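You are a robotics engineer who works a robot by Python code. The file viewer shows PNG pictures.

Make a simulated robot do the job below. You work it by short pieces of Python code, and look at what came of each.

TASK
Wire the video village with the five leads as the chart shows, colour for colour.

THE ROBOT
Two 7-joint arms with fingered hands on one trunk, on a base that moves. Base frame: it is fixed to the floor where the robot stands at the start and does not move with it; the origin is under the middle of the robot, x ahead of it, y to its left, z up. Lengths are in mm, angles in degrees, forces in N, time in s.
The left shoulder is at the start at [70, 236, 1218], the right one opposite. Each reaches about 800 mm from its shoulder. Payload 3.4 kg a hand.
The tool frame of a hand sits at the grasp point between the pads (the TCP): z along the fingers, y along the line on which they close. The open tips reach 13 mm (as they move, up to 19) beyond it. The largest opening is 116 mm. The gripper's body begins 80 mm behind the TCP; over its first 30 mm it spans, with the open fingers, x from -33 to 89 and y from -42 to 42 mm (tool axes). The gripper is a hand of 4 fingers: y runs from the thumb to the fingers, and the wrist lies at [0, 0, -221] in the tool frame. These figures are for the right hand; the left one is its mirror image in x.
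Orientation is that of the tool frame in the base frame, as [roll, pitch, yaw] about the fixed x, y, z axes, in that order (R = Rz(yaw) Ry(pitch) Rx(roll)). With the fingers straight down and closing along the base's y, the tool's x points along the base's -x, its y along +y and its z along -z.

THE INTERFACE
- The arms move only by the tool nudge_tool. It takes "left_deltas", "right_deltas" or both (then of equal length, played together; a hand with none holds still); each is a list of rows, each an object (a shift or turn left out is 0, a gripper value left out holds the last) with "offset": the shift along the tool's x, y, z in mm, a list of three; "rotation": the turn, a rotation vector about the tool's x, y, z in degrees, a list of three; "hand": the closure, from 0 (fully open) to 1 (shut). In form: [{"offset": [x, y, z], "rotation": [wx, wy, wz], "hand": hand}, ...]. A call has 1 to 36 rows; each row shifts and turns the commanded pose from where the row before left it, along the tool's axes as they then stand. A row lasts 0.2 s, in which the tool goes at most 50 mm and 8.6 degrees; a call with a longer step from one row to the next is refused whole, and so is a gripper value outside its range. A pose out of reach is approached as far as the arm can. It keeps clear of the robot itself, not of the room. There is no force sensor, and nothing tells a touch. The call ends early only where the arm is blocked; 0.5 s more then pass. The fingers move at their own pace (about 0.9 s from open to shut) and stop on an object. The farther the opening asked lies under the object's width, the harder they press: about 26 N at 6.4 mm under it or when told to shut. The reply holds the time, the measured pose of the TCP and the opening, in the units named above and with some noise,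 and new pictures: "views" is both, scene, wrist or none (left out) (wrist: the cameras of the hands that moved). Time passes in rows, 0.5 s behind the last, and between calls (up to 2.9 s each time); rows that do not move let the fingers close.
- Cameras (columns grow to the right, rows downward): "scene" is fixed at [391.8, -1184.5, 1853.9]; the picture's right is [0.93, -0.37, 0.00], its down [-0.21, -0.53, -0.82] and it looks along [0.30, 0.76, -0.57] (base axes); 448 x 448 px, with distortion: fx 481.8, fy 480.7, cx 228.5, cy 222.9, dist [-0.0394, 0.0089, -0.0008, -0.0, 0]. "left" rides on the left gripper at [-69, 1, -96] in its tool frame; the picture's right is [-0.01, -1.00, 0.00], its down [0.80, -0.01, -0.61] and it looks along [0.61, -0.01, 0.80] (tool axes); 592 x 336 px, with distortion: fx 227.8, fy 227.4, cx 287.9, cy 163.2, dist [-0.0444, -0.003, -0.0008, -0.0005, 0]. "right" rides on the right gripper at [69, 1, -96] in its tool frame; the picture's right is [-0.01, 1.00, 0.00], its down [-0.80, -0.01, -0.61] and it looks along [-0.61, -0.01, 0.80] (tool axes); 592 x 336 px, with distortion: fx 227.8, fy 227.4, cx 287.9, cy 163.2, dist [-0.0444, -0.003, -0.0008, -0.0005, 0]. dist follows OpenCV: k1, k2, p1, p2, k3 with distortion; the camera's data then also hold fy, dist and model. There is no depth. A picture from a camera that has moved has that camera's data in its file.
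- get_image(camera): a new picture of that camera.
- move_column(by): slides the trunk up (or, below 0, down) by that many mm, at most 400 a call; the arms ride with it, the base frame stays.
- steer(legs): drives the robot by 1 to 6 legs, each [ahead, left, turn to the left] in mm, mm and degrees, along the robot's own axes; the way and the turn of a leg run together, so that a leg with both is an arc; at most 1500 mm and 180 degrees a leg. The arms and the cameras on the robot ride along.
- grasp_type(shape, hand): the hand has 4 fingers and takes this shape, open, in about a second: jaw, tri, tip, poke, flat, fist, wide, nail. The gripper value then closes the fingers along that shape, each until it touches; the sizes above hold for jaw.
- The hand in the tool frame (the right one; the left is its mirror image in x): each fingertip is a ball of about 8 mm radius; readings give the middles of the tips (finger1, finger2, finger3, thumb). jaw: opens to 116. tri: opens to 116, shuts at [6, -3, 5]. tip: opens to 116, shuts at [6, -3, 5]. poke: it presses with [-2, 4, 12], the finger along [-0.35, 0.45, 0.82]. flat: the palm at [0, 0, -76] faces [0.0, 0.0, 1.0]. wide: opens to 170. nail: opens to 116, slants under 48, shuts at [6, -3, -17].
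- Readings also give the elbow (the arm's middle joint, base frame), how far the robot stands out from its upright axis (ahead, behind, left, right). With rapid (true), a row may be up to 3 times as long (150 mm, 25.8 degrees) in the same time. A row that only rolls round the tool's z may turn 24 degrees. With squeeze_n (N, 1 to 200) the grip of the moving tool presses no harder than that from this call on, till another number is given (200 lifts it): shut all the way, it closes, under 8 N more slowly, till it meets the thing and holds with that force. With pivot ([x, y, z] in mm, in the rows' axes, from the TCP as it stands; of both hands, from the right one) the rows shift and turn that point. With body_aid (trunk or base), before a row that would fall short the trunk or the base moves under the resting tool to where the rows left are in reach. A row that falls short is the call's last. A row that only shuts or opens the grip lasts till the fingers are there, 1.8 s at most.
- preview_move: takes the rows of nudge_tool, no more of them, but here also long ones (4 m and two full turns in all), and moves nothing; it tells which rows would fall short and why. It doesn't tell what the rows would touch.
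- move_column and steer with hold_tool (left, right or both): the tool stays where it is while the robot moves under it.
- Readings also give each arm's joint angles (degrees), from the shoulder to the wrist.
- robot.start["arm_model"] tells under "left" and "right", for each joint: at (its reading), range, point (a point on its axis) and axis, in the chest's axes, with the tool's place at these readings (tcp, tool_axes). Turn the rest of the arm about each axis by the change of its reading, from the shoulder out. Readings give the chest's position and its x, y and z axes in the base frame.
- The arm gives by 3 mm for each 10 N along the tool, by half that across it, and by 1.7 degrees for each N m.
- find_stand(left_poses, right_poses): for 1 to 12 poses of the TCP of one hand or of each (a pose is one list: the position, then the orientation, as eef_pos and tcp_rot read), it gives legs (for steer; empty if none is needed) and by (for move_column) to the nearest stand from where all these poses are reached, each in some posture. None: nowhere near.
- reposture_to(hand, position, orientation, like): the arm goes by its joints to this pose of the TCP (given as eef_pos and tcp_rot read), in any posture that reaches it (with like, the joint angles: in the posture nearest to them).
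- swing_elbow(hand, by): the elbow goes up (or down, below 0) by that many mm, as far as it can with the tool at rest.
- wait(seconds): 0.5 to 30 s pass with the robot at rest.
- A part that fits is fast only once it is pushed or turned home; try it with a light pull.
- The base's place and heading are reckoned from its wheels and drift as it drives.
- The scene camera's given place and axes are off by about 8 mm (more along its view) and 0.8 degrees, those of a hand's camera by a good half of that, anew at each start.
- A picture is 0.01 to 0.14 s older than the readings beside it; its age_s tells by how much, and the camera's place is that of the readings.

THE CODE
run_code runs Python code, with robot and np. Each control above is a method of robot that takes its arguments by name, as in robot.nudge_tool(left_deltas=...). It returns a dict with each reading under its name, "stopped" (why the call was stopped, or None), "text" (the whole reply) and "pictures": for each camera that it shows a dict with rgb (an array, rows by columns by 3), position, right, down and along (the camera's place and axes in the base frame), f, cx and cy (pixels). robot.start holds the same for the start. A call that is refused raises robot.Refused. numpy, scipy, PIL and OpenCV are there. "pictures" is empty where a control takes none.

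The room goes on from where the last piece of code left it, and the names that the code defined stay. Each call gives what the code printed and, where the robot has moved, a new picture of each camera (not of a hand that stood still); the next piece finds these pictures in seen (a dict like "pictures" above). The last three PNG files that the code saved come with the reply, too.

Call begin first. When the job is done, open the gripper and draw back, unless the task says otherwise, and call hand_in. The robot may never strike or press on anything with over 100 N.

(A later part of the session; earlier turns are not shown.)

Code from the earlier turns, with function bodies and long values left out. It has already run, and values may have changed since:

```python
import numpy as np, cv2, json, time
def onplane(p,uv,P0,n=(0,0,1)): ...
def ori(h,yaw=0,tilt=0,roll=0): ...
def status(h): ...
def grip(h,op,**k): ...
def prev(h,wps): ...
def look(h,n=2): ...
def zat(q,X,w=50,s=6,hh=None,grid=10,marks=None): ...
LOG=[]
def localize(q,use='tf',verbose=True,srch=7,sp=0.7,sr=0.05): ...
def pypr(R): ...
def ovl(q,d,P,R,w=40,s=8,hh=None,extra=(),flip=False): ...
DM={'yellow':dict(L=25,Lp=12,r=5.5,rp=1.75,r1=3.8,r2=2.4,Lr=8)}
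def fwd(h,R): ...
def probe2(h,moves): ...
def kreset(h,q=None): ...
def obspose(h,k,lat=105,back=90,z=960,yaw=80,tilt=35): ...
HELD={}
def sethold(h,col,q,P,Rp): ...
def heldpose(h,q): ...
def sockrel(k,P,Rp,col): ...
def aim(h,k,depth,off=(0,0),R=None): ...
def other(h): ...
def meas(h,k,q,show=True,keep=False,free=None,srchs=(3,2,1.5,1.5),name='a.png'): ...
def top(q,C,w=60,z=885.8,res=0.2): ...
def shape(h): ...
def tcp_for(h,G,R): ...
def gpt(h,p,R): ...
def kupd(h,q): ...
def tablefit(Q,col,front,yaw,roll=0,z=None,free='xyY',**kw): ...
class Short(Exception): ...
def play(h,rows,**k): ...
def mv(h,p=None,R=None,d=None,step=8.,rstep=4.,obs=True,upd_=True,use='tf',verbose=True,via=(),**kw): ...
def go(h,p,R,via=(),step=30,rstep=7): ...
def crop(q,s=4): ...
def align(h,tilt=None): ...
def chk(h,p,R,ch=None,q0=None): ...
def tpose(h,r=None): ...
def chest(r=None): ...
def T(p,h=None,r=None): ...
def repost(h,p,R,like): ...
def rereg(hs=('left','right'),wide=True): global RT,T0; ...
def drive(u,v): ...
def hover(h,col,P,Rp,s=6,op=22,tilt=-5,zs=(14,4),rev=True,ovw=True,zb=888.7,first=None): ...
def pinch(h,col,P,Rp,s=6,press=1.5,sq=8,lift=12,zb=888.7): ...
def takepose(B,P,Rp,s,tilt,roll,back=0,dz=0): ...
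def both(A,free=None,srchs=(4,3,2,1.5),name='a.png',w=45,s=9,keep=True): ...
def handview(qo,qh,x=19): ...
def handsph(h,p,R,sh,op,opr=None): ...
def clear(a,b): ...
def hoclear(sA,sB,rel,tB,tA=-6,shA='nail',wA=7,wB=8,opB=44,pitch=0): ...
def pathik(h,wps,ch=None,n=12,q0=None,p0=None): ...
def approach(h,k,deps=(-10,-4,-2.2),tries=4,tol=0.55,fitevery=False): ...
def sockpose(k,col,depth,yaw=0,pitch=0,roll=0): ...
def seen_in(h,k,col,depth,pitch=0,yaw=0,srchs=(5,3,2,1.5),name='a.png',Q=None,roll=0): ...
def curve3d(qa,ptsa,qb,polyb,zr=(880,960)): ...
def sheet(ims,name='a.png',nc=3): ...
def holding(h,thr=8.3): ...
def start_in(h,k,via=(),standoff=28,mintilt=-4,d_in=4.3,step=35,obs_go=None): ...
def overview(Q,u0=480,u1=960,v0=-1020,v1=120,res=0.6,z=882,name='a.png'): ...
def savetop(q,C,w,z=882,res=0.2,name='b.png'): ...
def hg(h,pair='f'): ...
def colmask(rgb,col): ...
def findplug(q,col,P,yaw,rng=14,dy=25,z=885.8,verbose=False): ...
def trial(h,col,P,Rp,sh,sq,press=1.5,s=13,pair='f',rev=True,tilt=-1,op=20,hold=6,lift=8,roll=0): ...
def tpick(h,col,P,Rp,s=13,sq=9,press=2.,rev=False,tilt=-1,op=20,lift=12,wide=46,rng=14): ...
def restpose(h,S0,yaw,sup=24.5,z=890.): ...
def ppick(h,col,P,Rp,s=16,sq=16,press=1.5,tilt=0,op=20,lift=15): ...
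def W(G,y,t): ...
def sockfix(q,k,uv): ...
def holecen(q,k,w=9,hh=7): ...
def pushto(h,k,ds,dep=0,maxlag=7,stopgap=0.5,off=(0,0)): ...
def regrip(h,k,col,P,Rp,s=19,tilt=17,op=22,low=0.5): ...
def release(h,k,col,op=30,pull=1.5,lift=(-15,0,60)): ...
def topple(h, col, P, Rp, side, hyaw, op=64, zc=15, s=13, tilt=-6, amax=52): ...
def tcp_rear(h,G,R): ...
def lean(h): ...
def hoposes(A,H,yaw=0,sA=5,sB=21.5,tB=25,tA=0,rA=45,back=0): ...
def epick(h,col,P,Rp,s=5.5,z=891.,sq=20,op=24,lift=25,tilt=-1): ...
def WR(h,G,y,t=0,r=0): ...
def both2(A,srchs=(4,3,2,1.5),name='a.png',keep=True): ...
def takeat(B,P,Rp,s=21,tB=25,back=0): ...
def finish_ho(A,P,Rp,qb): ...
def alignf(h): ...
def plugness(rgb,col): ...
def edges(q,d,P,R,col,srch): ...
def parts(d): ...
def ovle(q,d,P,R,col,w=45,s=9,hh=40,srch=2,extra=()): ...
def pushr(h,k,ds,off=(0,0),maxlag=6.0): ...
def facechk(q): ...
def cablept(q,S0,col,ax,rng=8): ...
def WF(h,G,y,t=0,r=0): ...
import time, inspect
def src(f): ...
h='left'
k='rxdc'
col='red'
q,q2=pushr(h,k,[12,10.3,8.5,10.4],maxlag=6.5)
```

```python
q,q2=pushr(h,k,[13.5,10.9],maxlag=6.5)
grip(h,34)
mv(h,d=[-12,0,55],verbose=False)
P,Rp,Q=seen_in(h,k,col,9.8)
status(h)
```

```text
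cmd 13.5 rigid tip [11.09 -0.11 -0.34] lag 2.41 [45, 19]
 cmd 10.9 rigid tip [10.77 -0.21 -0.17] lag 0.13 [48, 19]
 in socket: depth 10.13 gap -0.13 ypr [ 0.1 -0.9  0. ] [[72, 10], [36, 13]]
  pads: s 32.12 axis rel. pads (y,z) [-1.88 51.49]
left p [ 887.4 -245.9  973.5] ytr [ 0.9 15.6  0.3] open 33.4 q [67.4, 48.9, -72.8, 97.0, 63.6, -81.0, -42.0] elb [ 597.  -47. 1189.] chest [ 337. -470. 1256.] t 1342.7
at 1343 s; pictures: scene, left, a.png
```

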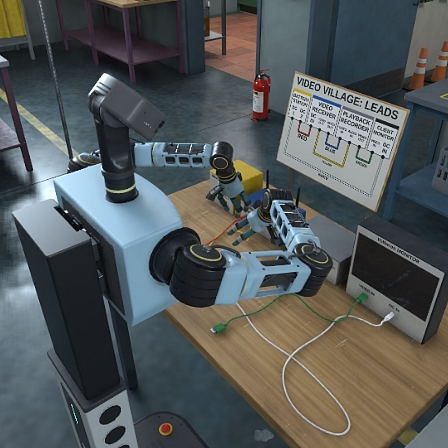

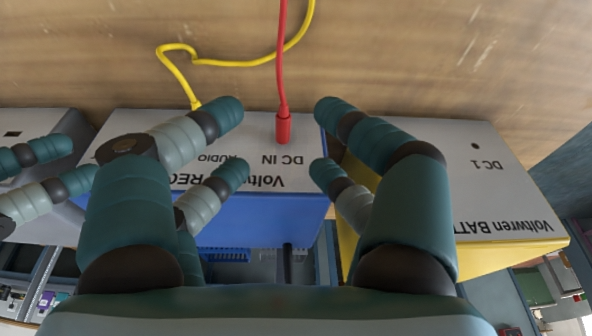

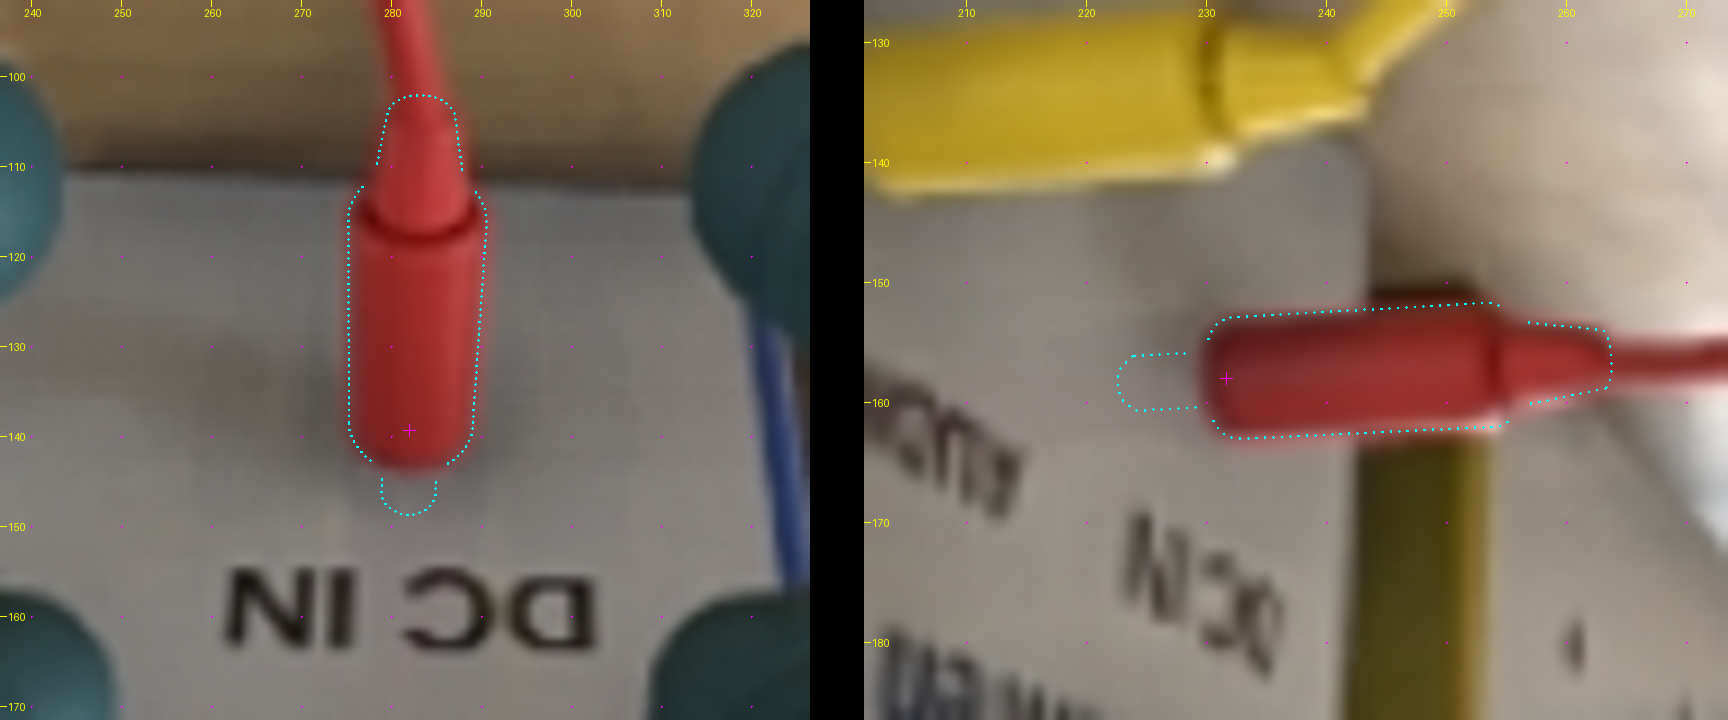

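```python
HELD.pop('left',None)
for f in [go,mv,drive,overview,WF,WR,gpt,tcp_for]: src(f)
```

```text
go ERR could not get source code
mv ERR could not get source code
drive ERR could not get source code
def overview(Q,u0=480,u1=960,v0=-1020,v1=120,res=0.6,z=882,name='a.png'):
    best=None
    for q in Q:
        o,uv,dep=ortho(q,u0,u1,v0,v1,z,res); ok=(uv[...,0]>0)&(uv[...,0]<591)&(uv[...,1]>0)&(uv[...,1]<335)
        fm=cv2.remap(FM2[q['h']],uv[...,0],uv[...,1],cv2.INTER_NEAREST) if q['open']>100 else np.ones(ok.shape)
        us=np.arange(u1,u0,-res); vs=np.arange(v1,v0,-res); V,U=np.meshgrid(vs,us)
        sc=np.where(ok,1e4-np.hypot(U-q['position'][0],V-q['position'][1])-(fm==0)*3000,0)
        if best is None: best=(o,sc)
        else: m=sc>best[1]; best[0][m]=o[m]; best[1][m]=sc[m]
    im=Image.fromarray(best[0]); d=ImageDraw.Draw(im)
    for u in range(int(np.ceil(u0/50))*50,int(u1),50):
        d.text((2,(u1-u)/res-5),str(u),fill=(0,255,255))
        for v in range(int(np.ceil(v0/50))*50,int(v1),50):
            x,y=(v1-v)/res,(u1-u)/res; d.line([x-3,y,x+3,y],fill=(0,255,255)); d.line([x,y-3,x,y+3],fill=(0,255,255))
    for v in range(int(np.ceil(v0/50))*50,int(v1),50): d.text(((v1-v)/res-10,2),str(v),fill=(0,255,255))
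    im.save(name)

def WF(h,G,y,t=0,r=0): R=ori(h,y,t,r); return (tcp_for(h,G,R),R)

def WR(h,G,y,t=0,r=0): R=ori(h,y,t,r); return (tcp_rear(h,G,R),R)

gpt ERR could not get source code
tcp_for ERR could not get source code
at 1343 s; pictures: none, as the robot has not moved
```

```python
grip('left',116)
print(prev('left',[([760,-150,1080],ori('left',0,-10))]))
print(prev('right',[([800,-420,1050],ori('right',50,10)),([740,-520,1080],ori('right',0,-10))]))
print(LOG[-5:] if len(LOG) else None)
```

```text
54, 150],
        [163, 164, 160],
        ...,
        [255, 255, 255],
        [255, 255, 255],
        [254, 254, 255]]], shape=(336, 592, 3), dtype=uint8), 'h': 'right', 'tp': array([ 847.28, -369.89,  966.7 ]), 'tR': array([[-0.16, -0.98,  0.11],
       [-0.81,  0.19,  0.56],
       [-0.57, -0.  , -0.82]]), 'nompos': array([ 824.07, -480.54, 1005.1 ]), 'nomR': array([[-0.98,  0.06,  0.19],
       [ 0.2 ,  0.3 ,  0.93],
       [ 0.  ,  0.95, -0.31]]), 'tp0': array([ 848.24, -371.03,  966.6 ]), 'tR0': array([[-0.16, -0.98,  0.11],
       [-0.81,  0.19,  0.56],
       [-0.57, -0.  , -0.82]]), 'open': 115.3, 'tips': array([[ 18.9,  65.8,   5.1],
       [-19.2,  65.7,   5.1],
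       [-18.6, -65.3,   5. ],
       [ 19.4, -66.4,   3.2]]), 'C0': array([ 827.57, -470.57, 1002.82]), 'R0': array([[-0.98,  0.07,  0.19],
       [ 0.2 ,  0.29,  0.93],
       [ 0.01,  0.95, -0.3 ]]), 'loc': (array([-0.03,  1.07,  0.1 ,  0.02, -0.06, -0.02]), [31, 10], np.float64(0.16584615972637096))}, {'position': array([ 797.13, -242.74, 1051.07]), 'right': array([-0.03,  1.  ,  0.  ]), 'down': array([0.6 , 0.01, 0.8 ]), 'along': array([ 0.8 ,  0.02, -0.6 ]), 'f': 227.8, 'cx': 287.9, 'cy': 163.2, 'fy': 227.4, 'dist': array([-0.04, -0.  , -0.  , -0.  ,  0.  ]), 'model': 'radial', 'age_s': 0.016, 'rgb': array([[[165, 140, 108],
        [165, 140, 108],
        [166, 141, 108],
        ...,
        [197, 182, 168],
        [199, 185, 170],
        [202, 187, 172]],

       [[164, 140, 107],
        [165, 140, 107],
        [166, 141, 108],
        ...,
        [198, 183, 169],
        [200, 186, 171],
        [201, 187, 171]],

       [[165, 141, 107],
        [166, 141, 108],
        [166, 141, 107],
        ...,
        [199, 184, 170],
        [201, 186, 171],
        [202, 187, 172]],

       ...,

       [[198, 200, 198],
        [200, 201, 199],
        [200, 201, 199],
        ...,
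        [255, 255, 255],
        [254, 255, 255],
        [255, 255, 255]],

       [[199, 201, 199],
        [199, 201, 198],
        [200, 201, 199],
        ...,
        [255, 255, 255],
        [255, 255, 255],
        [255, 255, 255]],

       [[199, 201, 198],
        [199, 201, 198],
        [201, 202, 200],
        ...,
        [255, 255, 255],
        [255, 255, 255],
        [255, 255, 255]]], shape=(336, 592, 3), dtype=uint8), 'h': 'left', 'tp': array([ 887.4 , -245.43,  973.16]), 'tR': array([[ 0.96,  0.02,  0.27],
       [ 0.02, -1.  ,  0.01],
       [ 0.27, -0.  , -0.96]]), 'nompos': array([ 796.34, -246.29, 1047.3 ]), 'nomR': array([[-0.03,  0.6 ,  0.8 ],
       [ 1.  ,  0.02,  0.02],
       [ 0.  ,  0.8 , -0.6 ]]), 'tp0': array([ 887.4 , -245.91,  973.5 ]), 'tR0': array([[ 0.96,  0.02,  0.27],
       [ 0.01, -1.  ,  0.01],
       [ 0.27, -0.01, -0.96]]), 'open': 33.4, 'tips': array([[-18.7,  25. ,   4.9],
       [ 18.5,  24.8,   4.5],
       [ 18.5, -24.8,   4.3],
       [-18.2, -24.5,   4.6]]), 'C0': array([ 797.62, -242.46, 1051.3 ]), 'R0': array([[-0.02,  0.6 ,  0.8 ],
       [ 1.  ,  0.01,  0.02],
       [ 0.  ,  0.8 , -0.6 ]]), 'loc': (array([-0.49, -0.29, -0.23, -0.06,  0.  ,  0.03]), [73, 11], np.float64(0.07990273878591836))}, {'position': array([ 797.1 , -242.73, 1051.08]), 'right': array([-0.03,  1.  ,  0.  ]), 'down': array([0.6 , 0.01, 0.8 ]), 'along': array([ 0.8 ,  0.02, -0.6 ]), 'f': 227.8, 'cx': 287.9, 'cy': 163.2, 'fy': 227.4, 'dist': array([-0.04, -0.  , -0.  , -0.  ,  0.  ]), 'model': 'radial', 'age_s': 0.016, 'rgb': array([[[161, 137, 105],
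        [161, 137, 105],
        [163, 138, 106],
        ...,
        [194, 178, 165],
        [196, 180, 166],
        [199, 183, 168]],

       [[161, 137, 104],
        [163, 139, 105],
        [163, 139, 106],
        ...,
        [193, 179, 165],
        [196, 180, 166],
        [197, 182, 167]],

       [[162, 139, 105],
        [162, 138, 104],
        [163, 138, 104],
        ...,
        [194, 181, 166],
        [196, 181, 167],
        [198, 183, 168]],

       ...,

       [[195, 196, 194],
        [196, 197, 195],
        [197, 199, 196],
        ...,
        [255, 255, 255],
        [255, 255, 255],
        [255, 255, 254]],

       [[195, 196, 195],
        [196, 197, 195],
        [196, 198, 195],
        ...,
        [255, 255, 255],
        [255, 255, 255],
        [255, 255, 255]],

       [[196, 197, 196],
        [196, 197, 196],
        [197, 198, 196],
        ...,
        [255, 255, 255],
        [255, 255, 255],
        [255, 255, 255]]], shape=(336, 592, 3), dtype=uint8), 'h': 'left', 'tp': array([ 887.38, -245.42,  973.18]), 'tR': array([[ 0.96,  0.02,  0.27],
       [ 0.02, -1.  ,  0.01],
       [ 0.27, -0.  , -0.96]]), 'nompos': array([ 796.34, -246.29, 1047.3 ]), 'nomR': array([[-0.03,  0.6 ,  0.8 ],
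       [ 1.  ,  0.02,  0.02],
       [ 0.  ,  0.8 , -0.6 ]]), 'tp0': array([ 887.4 , -245.91,  973.5 ]), 'tR0': array([[ 0.96,  0.02,  0.27],
       [ 0.01, -1.  ,  0.01],
       [ 0.27, -0.01, -0.96]]), 'open': 33.4, 'tips': array([[-18.7,  25. ,   4.9],
       [ 18.5,  24.8,   4.5],
       [ 18.5, -24.8,   4.3],
       [-18.2, -24.5,   4.6]]), 'C0': array([ 797.62, -242.46, 1051.3 ]), 'R0': array([[-0.02,  0.6 ,  0.8 ],
       [ 1.  ,  0.01,  0.02],
       [ 0.  ,  0.8 , -0.6 ]]), 'loc': (array([-0.52, -0.27, -0.22, -0.06, -0.  ,  0.02]), [72, 10], np.float64(0.07841793901465621)), 'fm': array([[0, 0, 0, ..., 0, 0, 0],
       [0, 0, 0, ..., 0, 0, 0],
       [0, 0, 0, ..., 0, 0, 0],
       ...,
       [0, 0, 0, ..., 0, 0, 0],
       [0, 0, 0, ..., 0, 0, 0],
       [0, 0, 0, ..., 0, 0, 0]], shape=(336, 592), dtype=uint8)}, {'position': array([ 827.62, -469.56, 1002.85]), 'right': array([-0.98,  0.2 ,  0.  ]), 'down': array([0.06, 0.29, 0.95]), 'along': array([ 0.19,  0.94, -0.3 ]), 'f': 227.8, 'cx': 287.9, 'cy': 163.2, 'fy': 227.4, 'dist': array([-0.04, -0.  , -0.  , -0.  ,  0.  ]), 'model': 'radial', 'age_s': 0.046, 'rgb': array([[[ 90,  91,  95],
        [ 89,  90,  95],
        [ 91,  92,  97],
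        ...,
        [196, 163, 122],
        [194, 161, 120],
        [193, 161, 118]],

       [[ 90,  91,  95],
        [ 90,  92,  97],
        [ 91,  93,  98],
        ...,
        [197, 163, 122],
        [195, 161, 121],
        [193, 160, 118]],

       [[ 91,  92,  97],
        [ 89,  92,  96],
        [ 90,  92,  97],
        ...,
        [194, 161, 120],
        [193, 160, 119],
        [193, 160, 118]],

       ...,

       [[198, 200, 195],
        [197, 198, 195],
        [199, 200, 197],
        ...,
        [255, 255, 255],
        [255, 255, 254],
        [255, 255, 254]],

       [[201, 203, 199],
        [199, 200, 196],
        [201, 202, 199],
        ...,
        [255, 255, 254],
        [254, 254, 254],
        [255, 255, 255]],

       [[200, 202, 198],
        [158, 159, 156],
        [164, 165, 162],
        ...,
        [255, 255, 255],
        [254, 255, 255],
        [255, 255, 255]]], shape=(336, 592, 3), dtype=uint8), 'h': 'right', 'tp': array([ 847.29, -369.93,  966.65]), 'tR': array([[-0.16, -0.98,  0.11],
       [-0.81,  0.19,  0.56],
       [-0.57, -0.  , -0.82]]), 'nompos': array([ 824.07, -480.54, 1005.1 ]), 'nomR': array([[-0.98,  0.06,  0.19],
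       [ 0.2 ,  0.3 ,  0.93],
       [ 0.  ,  0.95, -0.31]]), 'tp0': array([ 848.11, -371.09,  966.6 ]), 'tR0': array([[-0.16, -0.98,  0.11],
       [-0.81,  0.19,  0.56],
       [-0.57, -0.  , -0.82]]), 'open': 115.3, 'tips': array([[ 18.9,  65.8,   5.1],
       [-19.2,  65.7,   5.1],
       [-18.6, -65.3,   5. ],
       [ 19.4, -66.4,   3.2]]), 'C0': array([ 827.52, -470.61, 1002.82]), 'R0': array([[-0.98,  0.07,  0.19],
       [ 0.2 ,  0.29,  0.93],
       [ 0.01,  0.95, -0.3 ]]), 'loc': (array([ 0.1 ,  1.04,  0.04,  0.03, -0.06,  0.  ]), [36, 13], np.float64(0.1311774932156311)), 'fm': array([[0, 0, 0, ..., 0, 0, 0],
       [0, 0, 0, ..., 0, 0, 0],
       [0, 0, 0, ..., 0, 0, 0],
       ...,
       [0, 0, 0, ..., 0, 0, 0],
       [0, 0, 0, ..., 0, 0, 0],
       [0, 0, 0, ..., 0, 0, 0]], shape=(336, 592), dtype=uint8)}]
at 1344 s; pictures: scene, left
```

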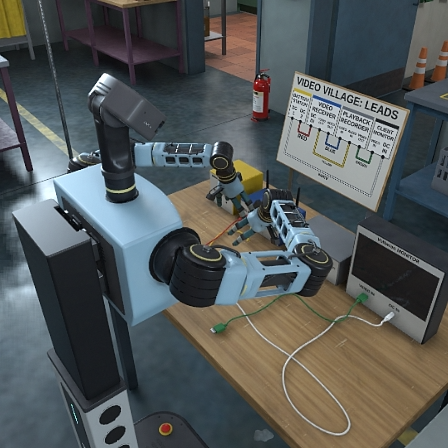

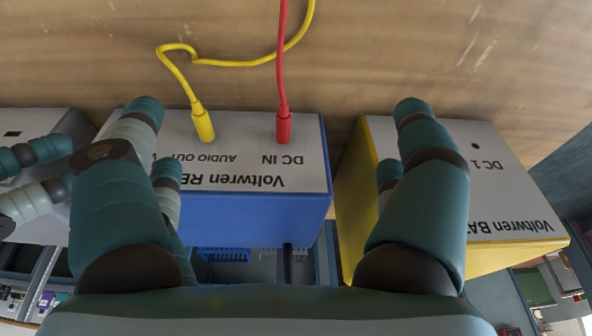

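```python
r=prev('left',[([830,-230,1020],ori('left',0,10)),([740,-170,1060],ori('left',0,-10))]); print(str(r)[:500])
r=prev('right',[([800,-420,1040],ori('right',50,10)),([720,-520,1060],ori('right',0,-10))]); print(str(r)[:500])
```

```text
every row is in reach
left fingertips at the last pose, as now bent (base frame): [[762.0, -12.0, 1058.0], [798.0, -1.0, 1051.0], [759.0, 125.0, 1051.0], [724.0, 114.0, 1058.0]]
{'stopped': None, 'text': 'every row is in reach\nleft fingertips at the last pose, as now bent (base frame): [[762.0, -12.0, 1058.0], [798.0, -1.0, 1051.0], [759.0, 125.0, 1051.0], [724.0, 114.0, 1058.0]]', 'every row is in reach': '', 'left fingertips at the last pose, as now bent (base frame)': [[762.0, -12.0, 1058.0], [798.0, -1.0, 1051.0], [759.0, 125.0, 1051.0], [724.0, 114.0, 1058.0]], 'pictures': {}}
every row is in reach
right fingertips at the last pose, as now bent (base frame): [[805.0, -228.0, 1057.0], [841.0, -217.0, 1050.0], [880.0, -343.0, 1050.0], [844.0, -354.0, 1058.0]]
{'stopped': None, 'text': 'every row is in reach\nright fingertips at the last pose, as now bent (base frame): [[805.0, -228.0, 1057.0], [841.0, -217.0, 1050.0], [880.0, -343.0, 1050.0], [844.0, -354.0, 1058.0]]', 'every row is in reach': '', 'right fingertips at the last pose, as now bent (base frame)': [[805.0, -228.0, 1057.0], [841.0, -217.0, 1050.0], [880.0, -343.0, 1050.0], [844.0, -354.0, 1058.0]], 'pictures': {}}
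at 1344 s; pictures: scene
```

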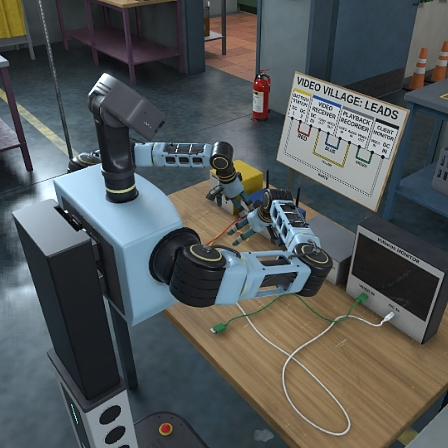

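```python
go('right',[720,-520,1060],ori('right',0,-10),via=[([800,-420,1040],ori('right',50,10))])
go('left',[740,-170,1060],ori('left',0,-10),via=[([830,-230,1020],ori('left',0,10))])
ql=localize(look('left'));qr=localize(look('right'))
overview([ql,qr],v0=-900,v1=120,res=0.55)
```

```text
right p [ 719.9 -522.4 1058.8] ytr [ -0.2 -10.2   0.2] open 115.3 q [83.3, 26.7, -78.8, 104.1, 96.0, -101.3, -12.2] elb [ 659. -807. 1231.] chest [ 335. -470. 1254.] t 1346.9
left p [ 741.2 -167.9 1058.9] ytr [  0.1 -10.   -0.4] open 116.0 q [72.9, 67.9, -66.1, 110.0, 93.7, -106.6, -47.1] elb [ 534.    9. 1229.] chest [ 335. -469. 1256.] t 1348.8
loc left [-0.23  0.69 -0.23  0.08  0.03  0.05] [229, 16] 0.05 tcp [ 741.38 -167.33 1058.67] [ 0.3  -9.91 -0.42]
loc right [-0.58  0.51  0.1   0.04  0.02  0.01] [126, 26] 0.05 tcp [ 720.36 -520.52 1058.35] [ -0.1  -10.19   0.16]
at 1349 s; pictures: scene, right, left, a.png
```

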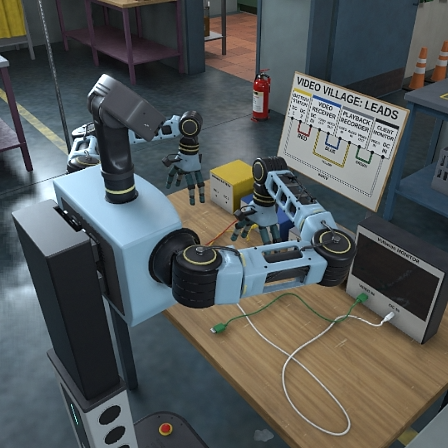

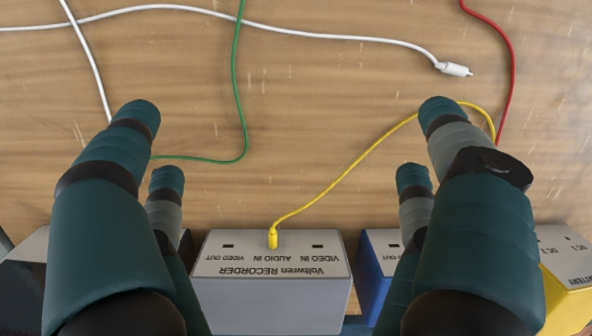

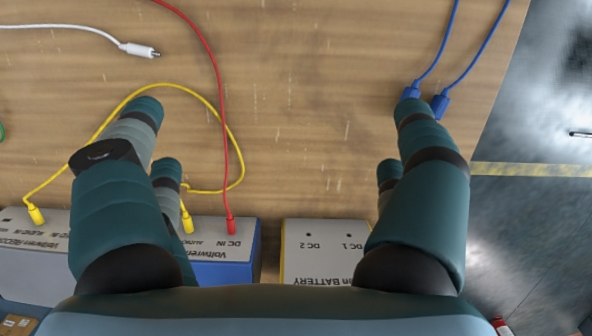

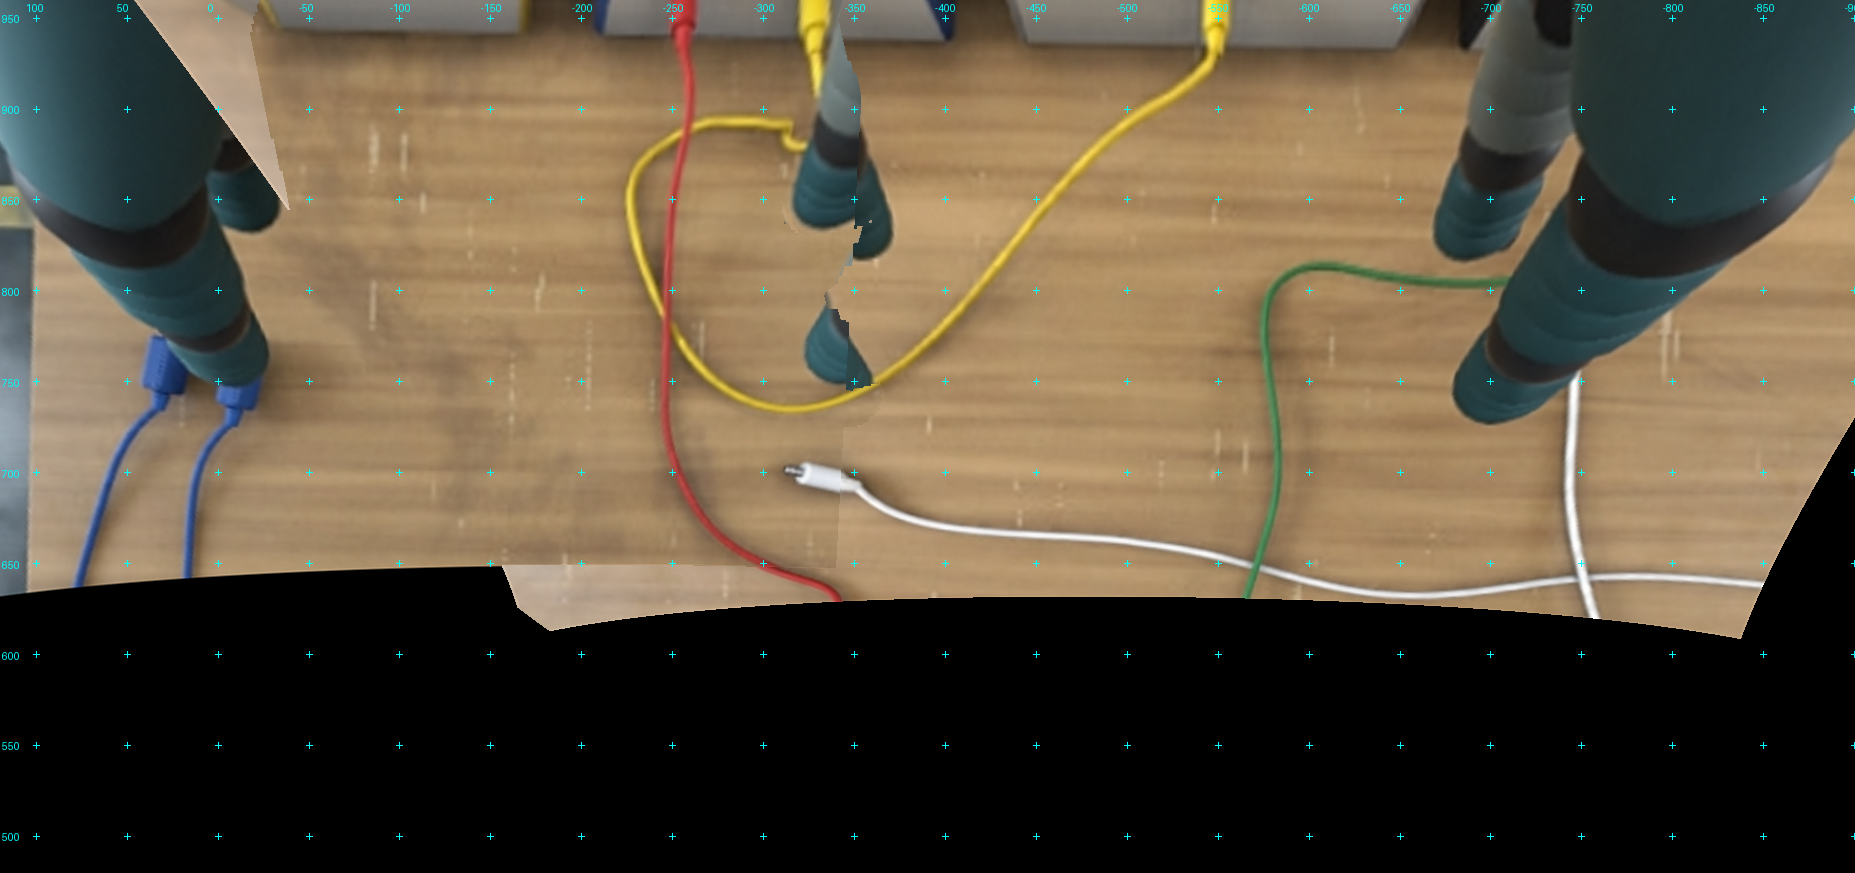

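```python
drive(235,-420)
go('right',[610,-490,1050],ori('right',0,-10))
go('left',[620,-200,1050],ori('left',0,-10))
ql=localize(look('left'));qr=localize(look('right'))
overview([ql,qr],v0=-900,v1=120,res=0.55)
```

```text
reg left [ 0.94  0.37 -0.54 -0.07  0.03  0.05] [246, 0] 0.05
 reg right [ 1.29 -0.68  1.18  0.03  0.08  0.11] [98, 0] 0.09
 reg left [ 0.24  0.56 -0.49 -0.07  0.05 -0.03] [246, 0] 0.05
 reg right [ 0.18 -0.44  1.23  0.03  0.1   0.03] [97, 0] 0.07
chest [ 232.8 -418.5 1254.9] yaw -0.42
right p [ 611.1 -489.8 1049.3] ytr [  0.1 -10.2   0.2] open 115.3 q [81.8, 31.1, -78.9, 108.1, 95.3, -100.8, -12.8] elb [ 547. -773. 1224.] chest [ 233. -419. 1255.] t 1352.6
left p [ 618.4 -198.9 1050.3] ytr [ -0.1 -10.3  -0.1] open 116.0 q [72.1, 58.0, -66.9, 116.2, 93.6, -106.4, -31.7] elb [ 469.   36. 1212.] chest [ 233. -419. 1255.] t 1353.8
loc left [ 0.33 -1.29  0.51  0.08 -0.02 -0.04] [246, 0] 0.06 tcp [ 618.83 -200.29 1050.91] [ -0.01 -10.17  -0.1 ]
loc right [-0.44 -0.42  0.88  0.02 -0.01  0.  ] [115, 0] 0.08 tcp [ 610.06 -490.86 1049.56] [  0.06 -10.14   0.19]
at 1354 s; pictures: scene, right, left, a.png
```

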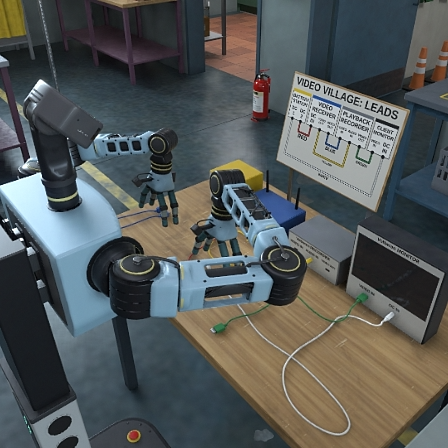

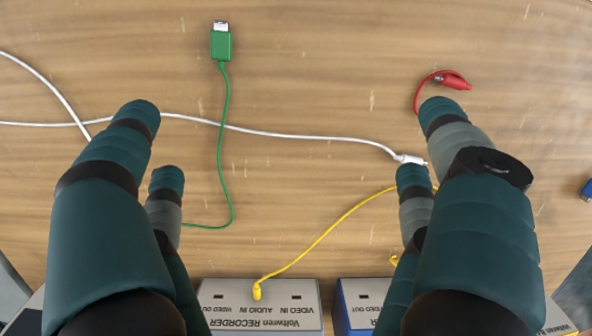

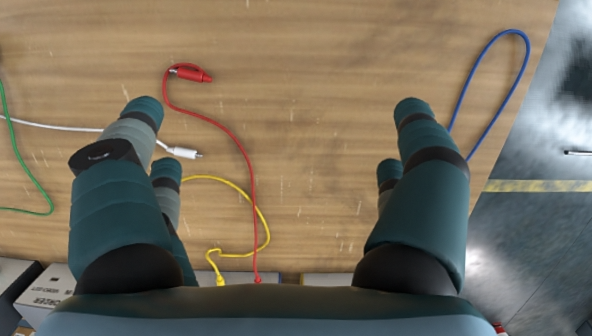

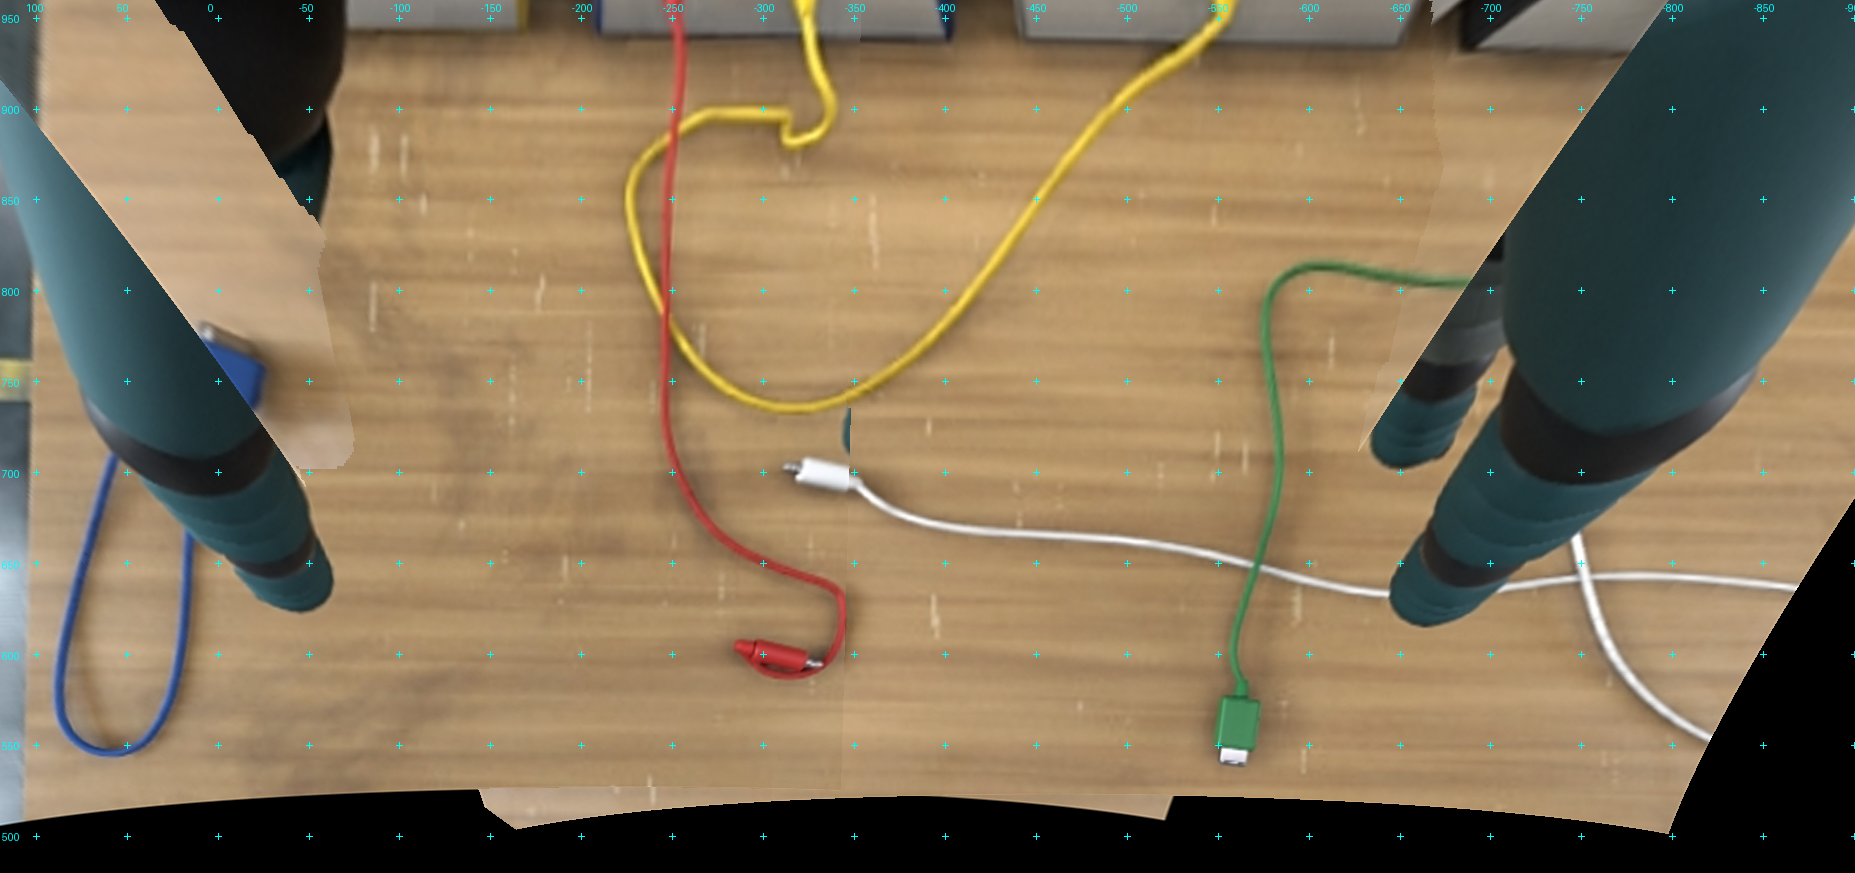

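```python
go('left',[615,-300,945],ori('left',0,-12),via=[([615,-260,1000],ori('left',0,-10))])
ql=localize(look('left'))
go('right',[590,-440,960],ori('right',70,20),via=[([600,-490,1010],ori('right',40,0))])
qr=localize(look('right'))
C=np.array([598,-310,886.])
sheet([zat(ql,C,70,7,50),zat(qr,C,60,8,44)])
```

```text
left p [ 615.6 -299.3  944.5] ytr [ -0.2 -11.4   0.2] open 116.0 q [64.6, 39.8, -77.7, 108.2, 80.6, -96.5, -22.9] elb [ 515.  -29. 1163.] chest [ 232. -419. 1256.] t 1355.7
loc left [-0.05 -0.25  0.37 -0.01 -0.   -0.01] [111, 0] 0.09 tcp [ 615.79 -299.76  944.53] [ -0.11 -11.42   0.17]
right p [ 590.6 -440.8  960.3] ytr [70.1 20.1 -0.3] open 115.3 q [70.1, 40.0, -88.8, 126.0, 64.9, -70.4, -73.5] elb [ 516. -808. 1180.] chest [ 232. -420. 1258.] t 1359.3
loc right [ 0.71 -0.82 -0.06  0.    0.06 -0.05] [27, 0] 0.13 tcp [ 591.47 -441.66  959.91] [69.97 20.04 -0.2 ]
at 1359 s; pictures: scene, right, left, a.png
```

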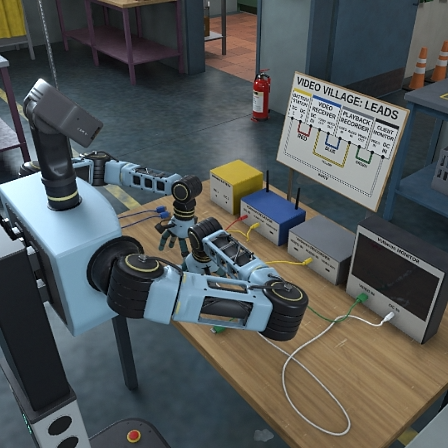

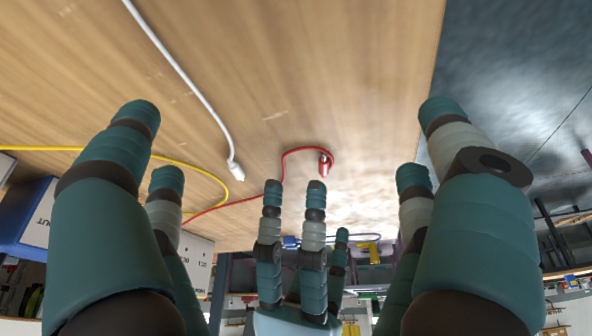

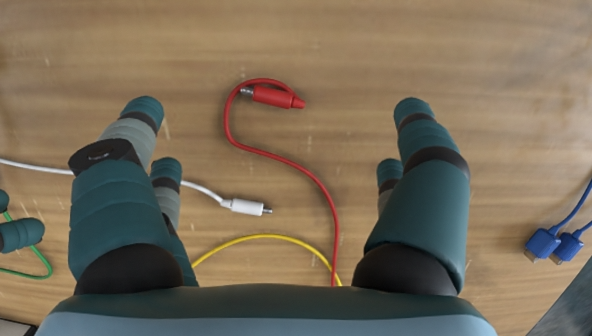

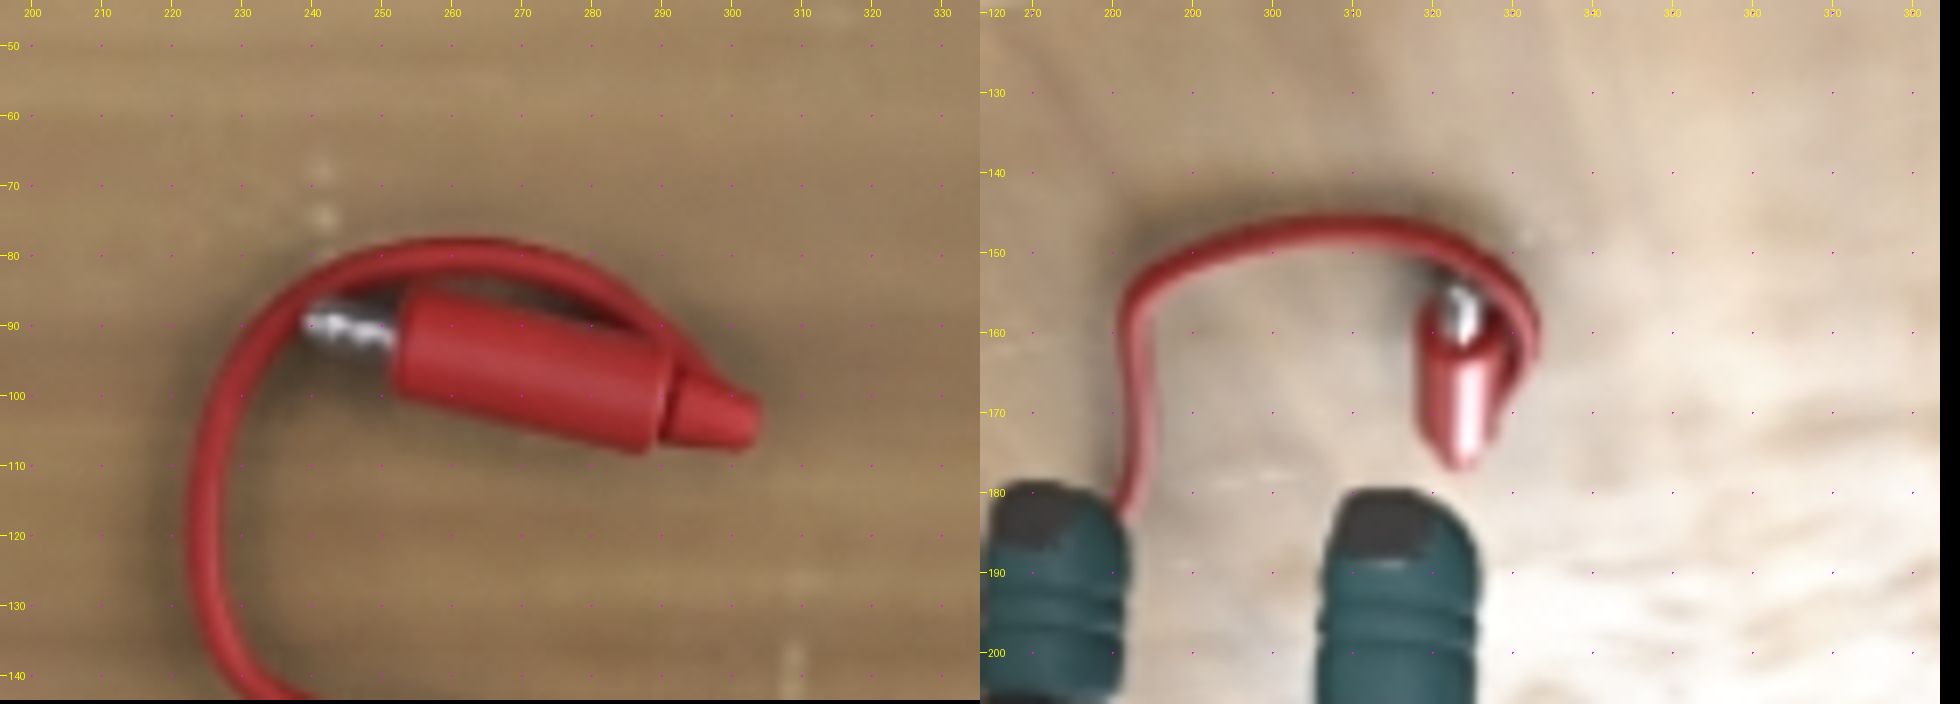

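```python
col='red'
F=onplane(ql,(253,92.5),[0,0,885.75]); B=onplane(ql,(290,101),[0,0,885.75]); yw=np.degrees(np.arctan2(*(F-B)[[1,0]])); print(F,B,yw)
res=tablefit([ql],col,F[:2],yw); print(type(res),len(res))
P,Rp=res[:2]; print(P,pypr(Rp))
sheet([ovl(ql,DM[col],P,Rp,50,9,35),ovl(qr,DM[col],P,Rp,36,12,26)])
print(DM['red'])
G=P-Rp[:,0]*13
for hh in ('left','right'):
    try: prev(hh,[WF(hh,G+[0,0,80],-50 ),WF(hh,G+[0,0,50],pypr(Rp)[0]),WF(hh,G+[0,0,3],pypr(Rp)[0])])
    except Exception as e: print(e)
```

```text
[ 596.73 -319.35  885.75] [ 602.74 -292.67  885.75] -102.71115825822068
plug [ 596.43 -319.29  885.75] [-103.5   -0.     0. ] tip [ 594.09 -329.02  885.75] n [77] res 0.23 sd [0.06 0.09 0.21] {}
<class 'tuple'> 2
[ 596.43 -319.29  885.75] [-103.55   -0.      0.  ]
{'L': 27.5, 'Lp': 10, 'r': 5.75, 'rp': 2.6, 'r1': 4.1, 'r2': 2.7, 'Lr': 9.5}
every row is in reach
left fingertips at the last pose, as now bent (base frame): [[599.0, -82.0, 888.0], [600.0, -120.0, 888.0], [733.0, -112.0, 888.0], [730.0, -75.0, 888.0]]
right hand would fall short: row 5, 6, 7, 8, 9 (row 5: the arm would meet the other arm; short by 13.0 mm and 10.0 degrees; the last pose is in reach with the trunk moved by -350.0 mm; with body_aid the robot looks for a place from which the rows are in reach)
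right fingertips at the last pose, as now bent (base frame): [[728.0, -73.0, 888.0], [730.0, -111.0, 888.0], [598.0, -119.0, 888.0], [596.0, -81.0, 889.0]]
at 1359 s; pictures: scene, a.png
```

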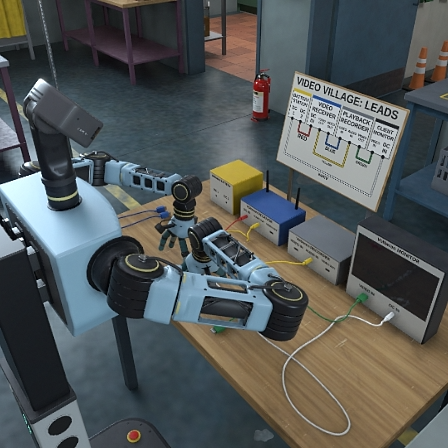

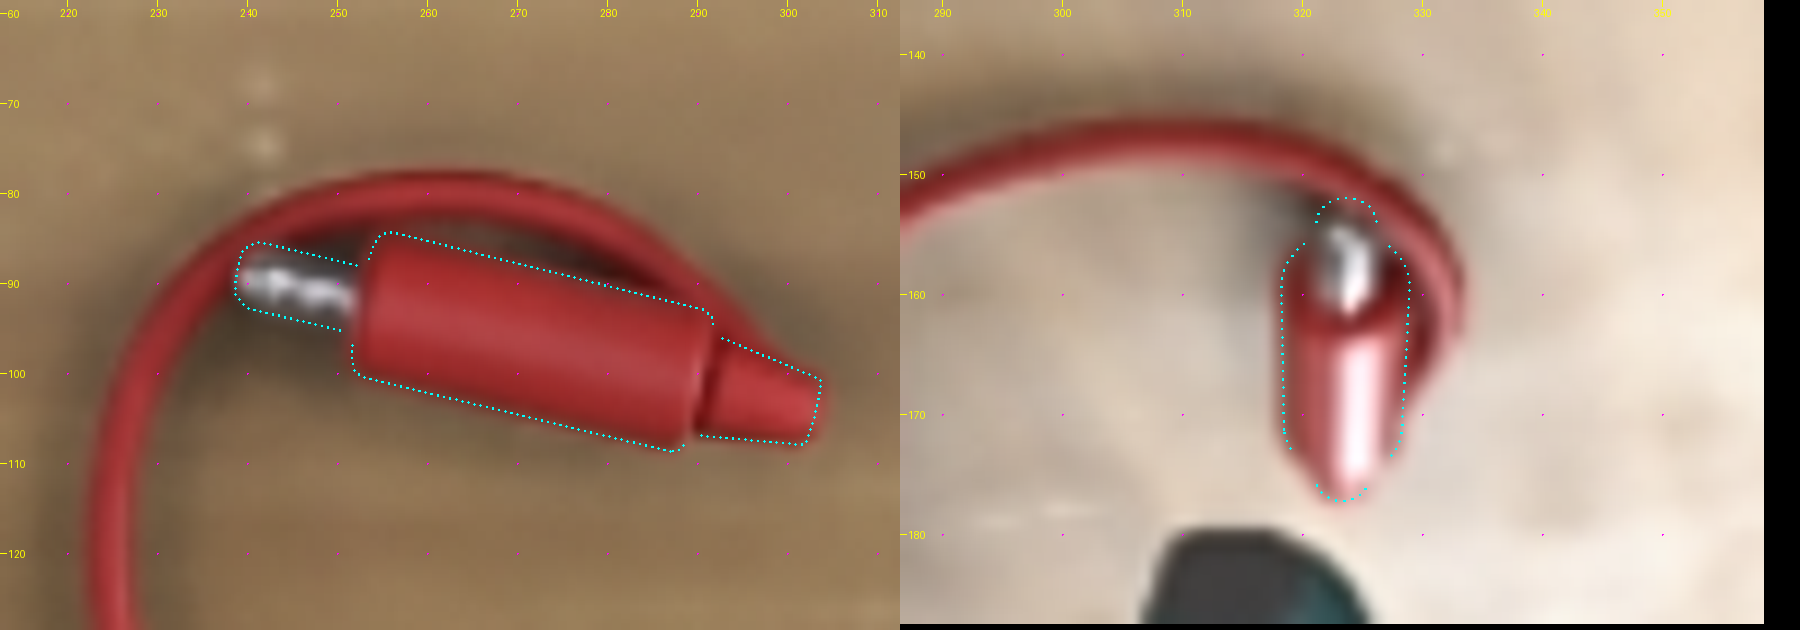

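```python
go('right',[640,-600,1020],ori('right',45,10),via=[([590,-480,1000],ori('right',65,15))])
h='left'
go(h,*WF(h,G+[0,0,50],-103),via=[WF(h,G+[0,0,80],-50)])
res=tpick(h,col,P,Rp,s=14,rev=False,lift=14,wide=40,op=24)
print(type(res)); status(h)
```

```text
right p [ 638.6 -598.9 1021.5] ytr [44.6 10.1  0.1] open 115.3 q [76.6, 61.7, -79.2, 126.3, 81.1, -83.3, -71.1] elb [ 449. -881. 1229.] chest [ 232. -420. 1258.] t 1361.3
left p [ 604.2 -288.7  940.6] ytr [-102.9    0.4   -0.1] open 116.0 q [69.7, 47.8, -86.4, 122.1, 72.5, -87.1, -118.2] elb [ 499.    1. 1184.] chest [ 232. -419. 1253.] t 1365.1
found [ 867.8  596.4 -318.3 -103.5]
plug [ 596.35 -319.39  885.75] [-103.2   -0.     0. ] tip [ 594.06 -329.12  885.75] n [73] res 0.15 sd [0.06 0.09 0.18] {}
plug [ 599.57 -318.34  898.89] [-103.8   -2.5    0. ] tip [ 597.19 -328.05  898.46] n [63] res 0.36 sd [0.08 0.23 0.25 0.19 0.72] {}
halfgap 12.05 11.4
<class 'tuple'>
left p [ 603.7 -288.1  909. ] ytr [-103.5   -1.2   -0.1] open 0.2 q [66.9, 46.2, -89.1, 119.5, 67.6, -85.3, -118.7] elb [ 497.   -5. 1171.] chest [ 232. -421. 1254.] t 1377.6
at 1378 s; pictures: scene, right, left
```

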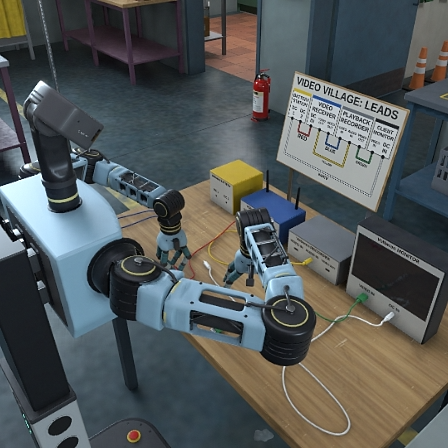

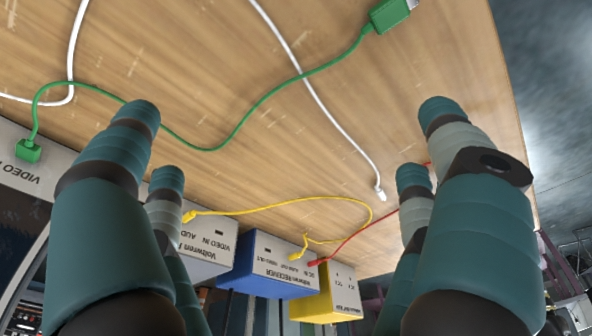

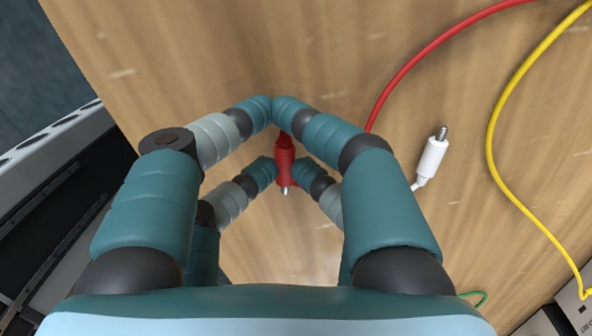

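```python
q=localize(look(h))
print([type(x) for x in res], HELD.get(h,{}).keys())
Ph,Rh=heldpose(h,q); print(Ph,pypr(Rh),hg(h))
sheet([ovl(q,DM[col],Ph,Rh,60,7,50)])
```

```text
loc left [-0.57 -0.73 -0.31  0.03  0.06 -0.08] [58, 0] 0.1 tcp [ 603.37 -287.83  908.69] [-103.43   -1.2    -0.19]
[<class 'dict'>, <class 'numpy.ndarray'>, <class 'numpy.ndarray'>] dict_keys(['col', 'p', 'R'])
[ 599.15 -318.74  899.34] [-103.8    -2.48   -0.01] 11.4
at 1380 s; pictures: a.png
```

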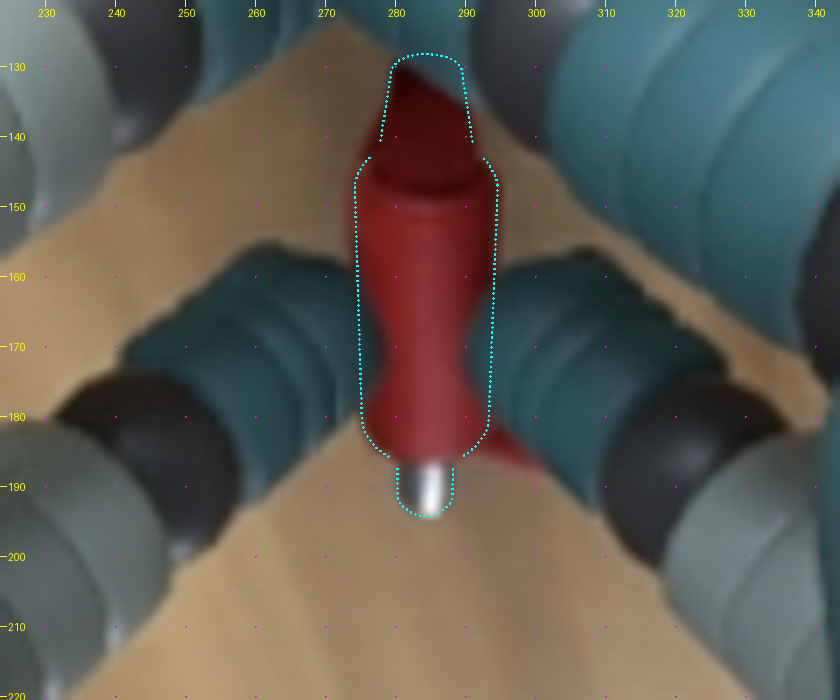

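```python
def WG(G,y): return WF(h,np.array(G,float),y,-1)
q=mv(h,*WG([602,-312,918],-100),step=6); print(hg(h))
q=mv(h,*WG([625,-380,920],-10),via=[WG([605,-330,920],-60)],step=10,rstep=6); print(hg(h))
Ph,Rh=heldpose(h,q)
qr=localize(look('right'))
sheet([ovl(q,DM[col],Ph,Rh,60,7,50),zat(qr,Ph,80,5,70)])
```

```text
left at [ 605.97 -292.71  922.17] [-100.3   -1.     0.1] err [ 0.69  0.66 -0.46] [65, 0] open 0.2
11.4
left at [ 605.3  -378.69  924.54] [-9.7 -0.6  0. ] err [-1.06 -1.98 -0.09] [177, 0] open 0.2
11.4
loc right [ 0.03 -0.4  -0.34 -0.01  0.02 -0.03] [77, 6] 0.08 tcp [ 638.   -599.8  1020.45] [44.61 10.07  0.13]
at 1391 s; pictures: scene, left, a.png
```

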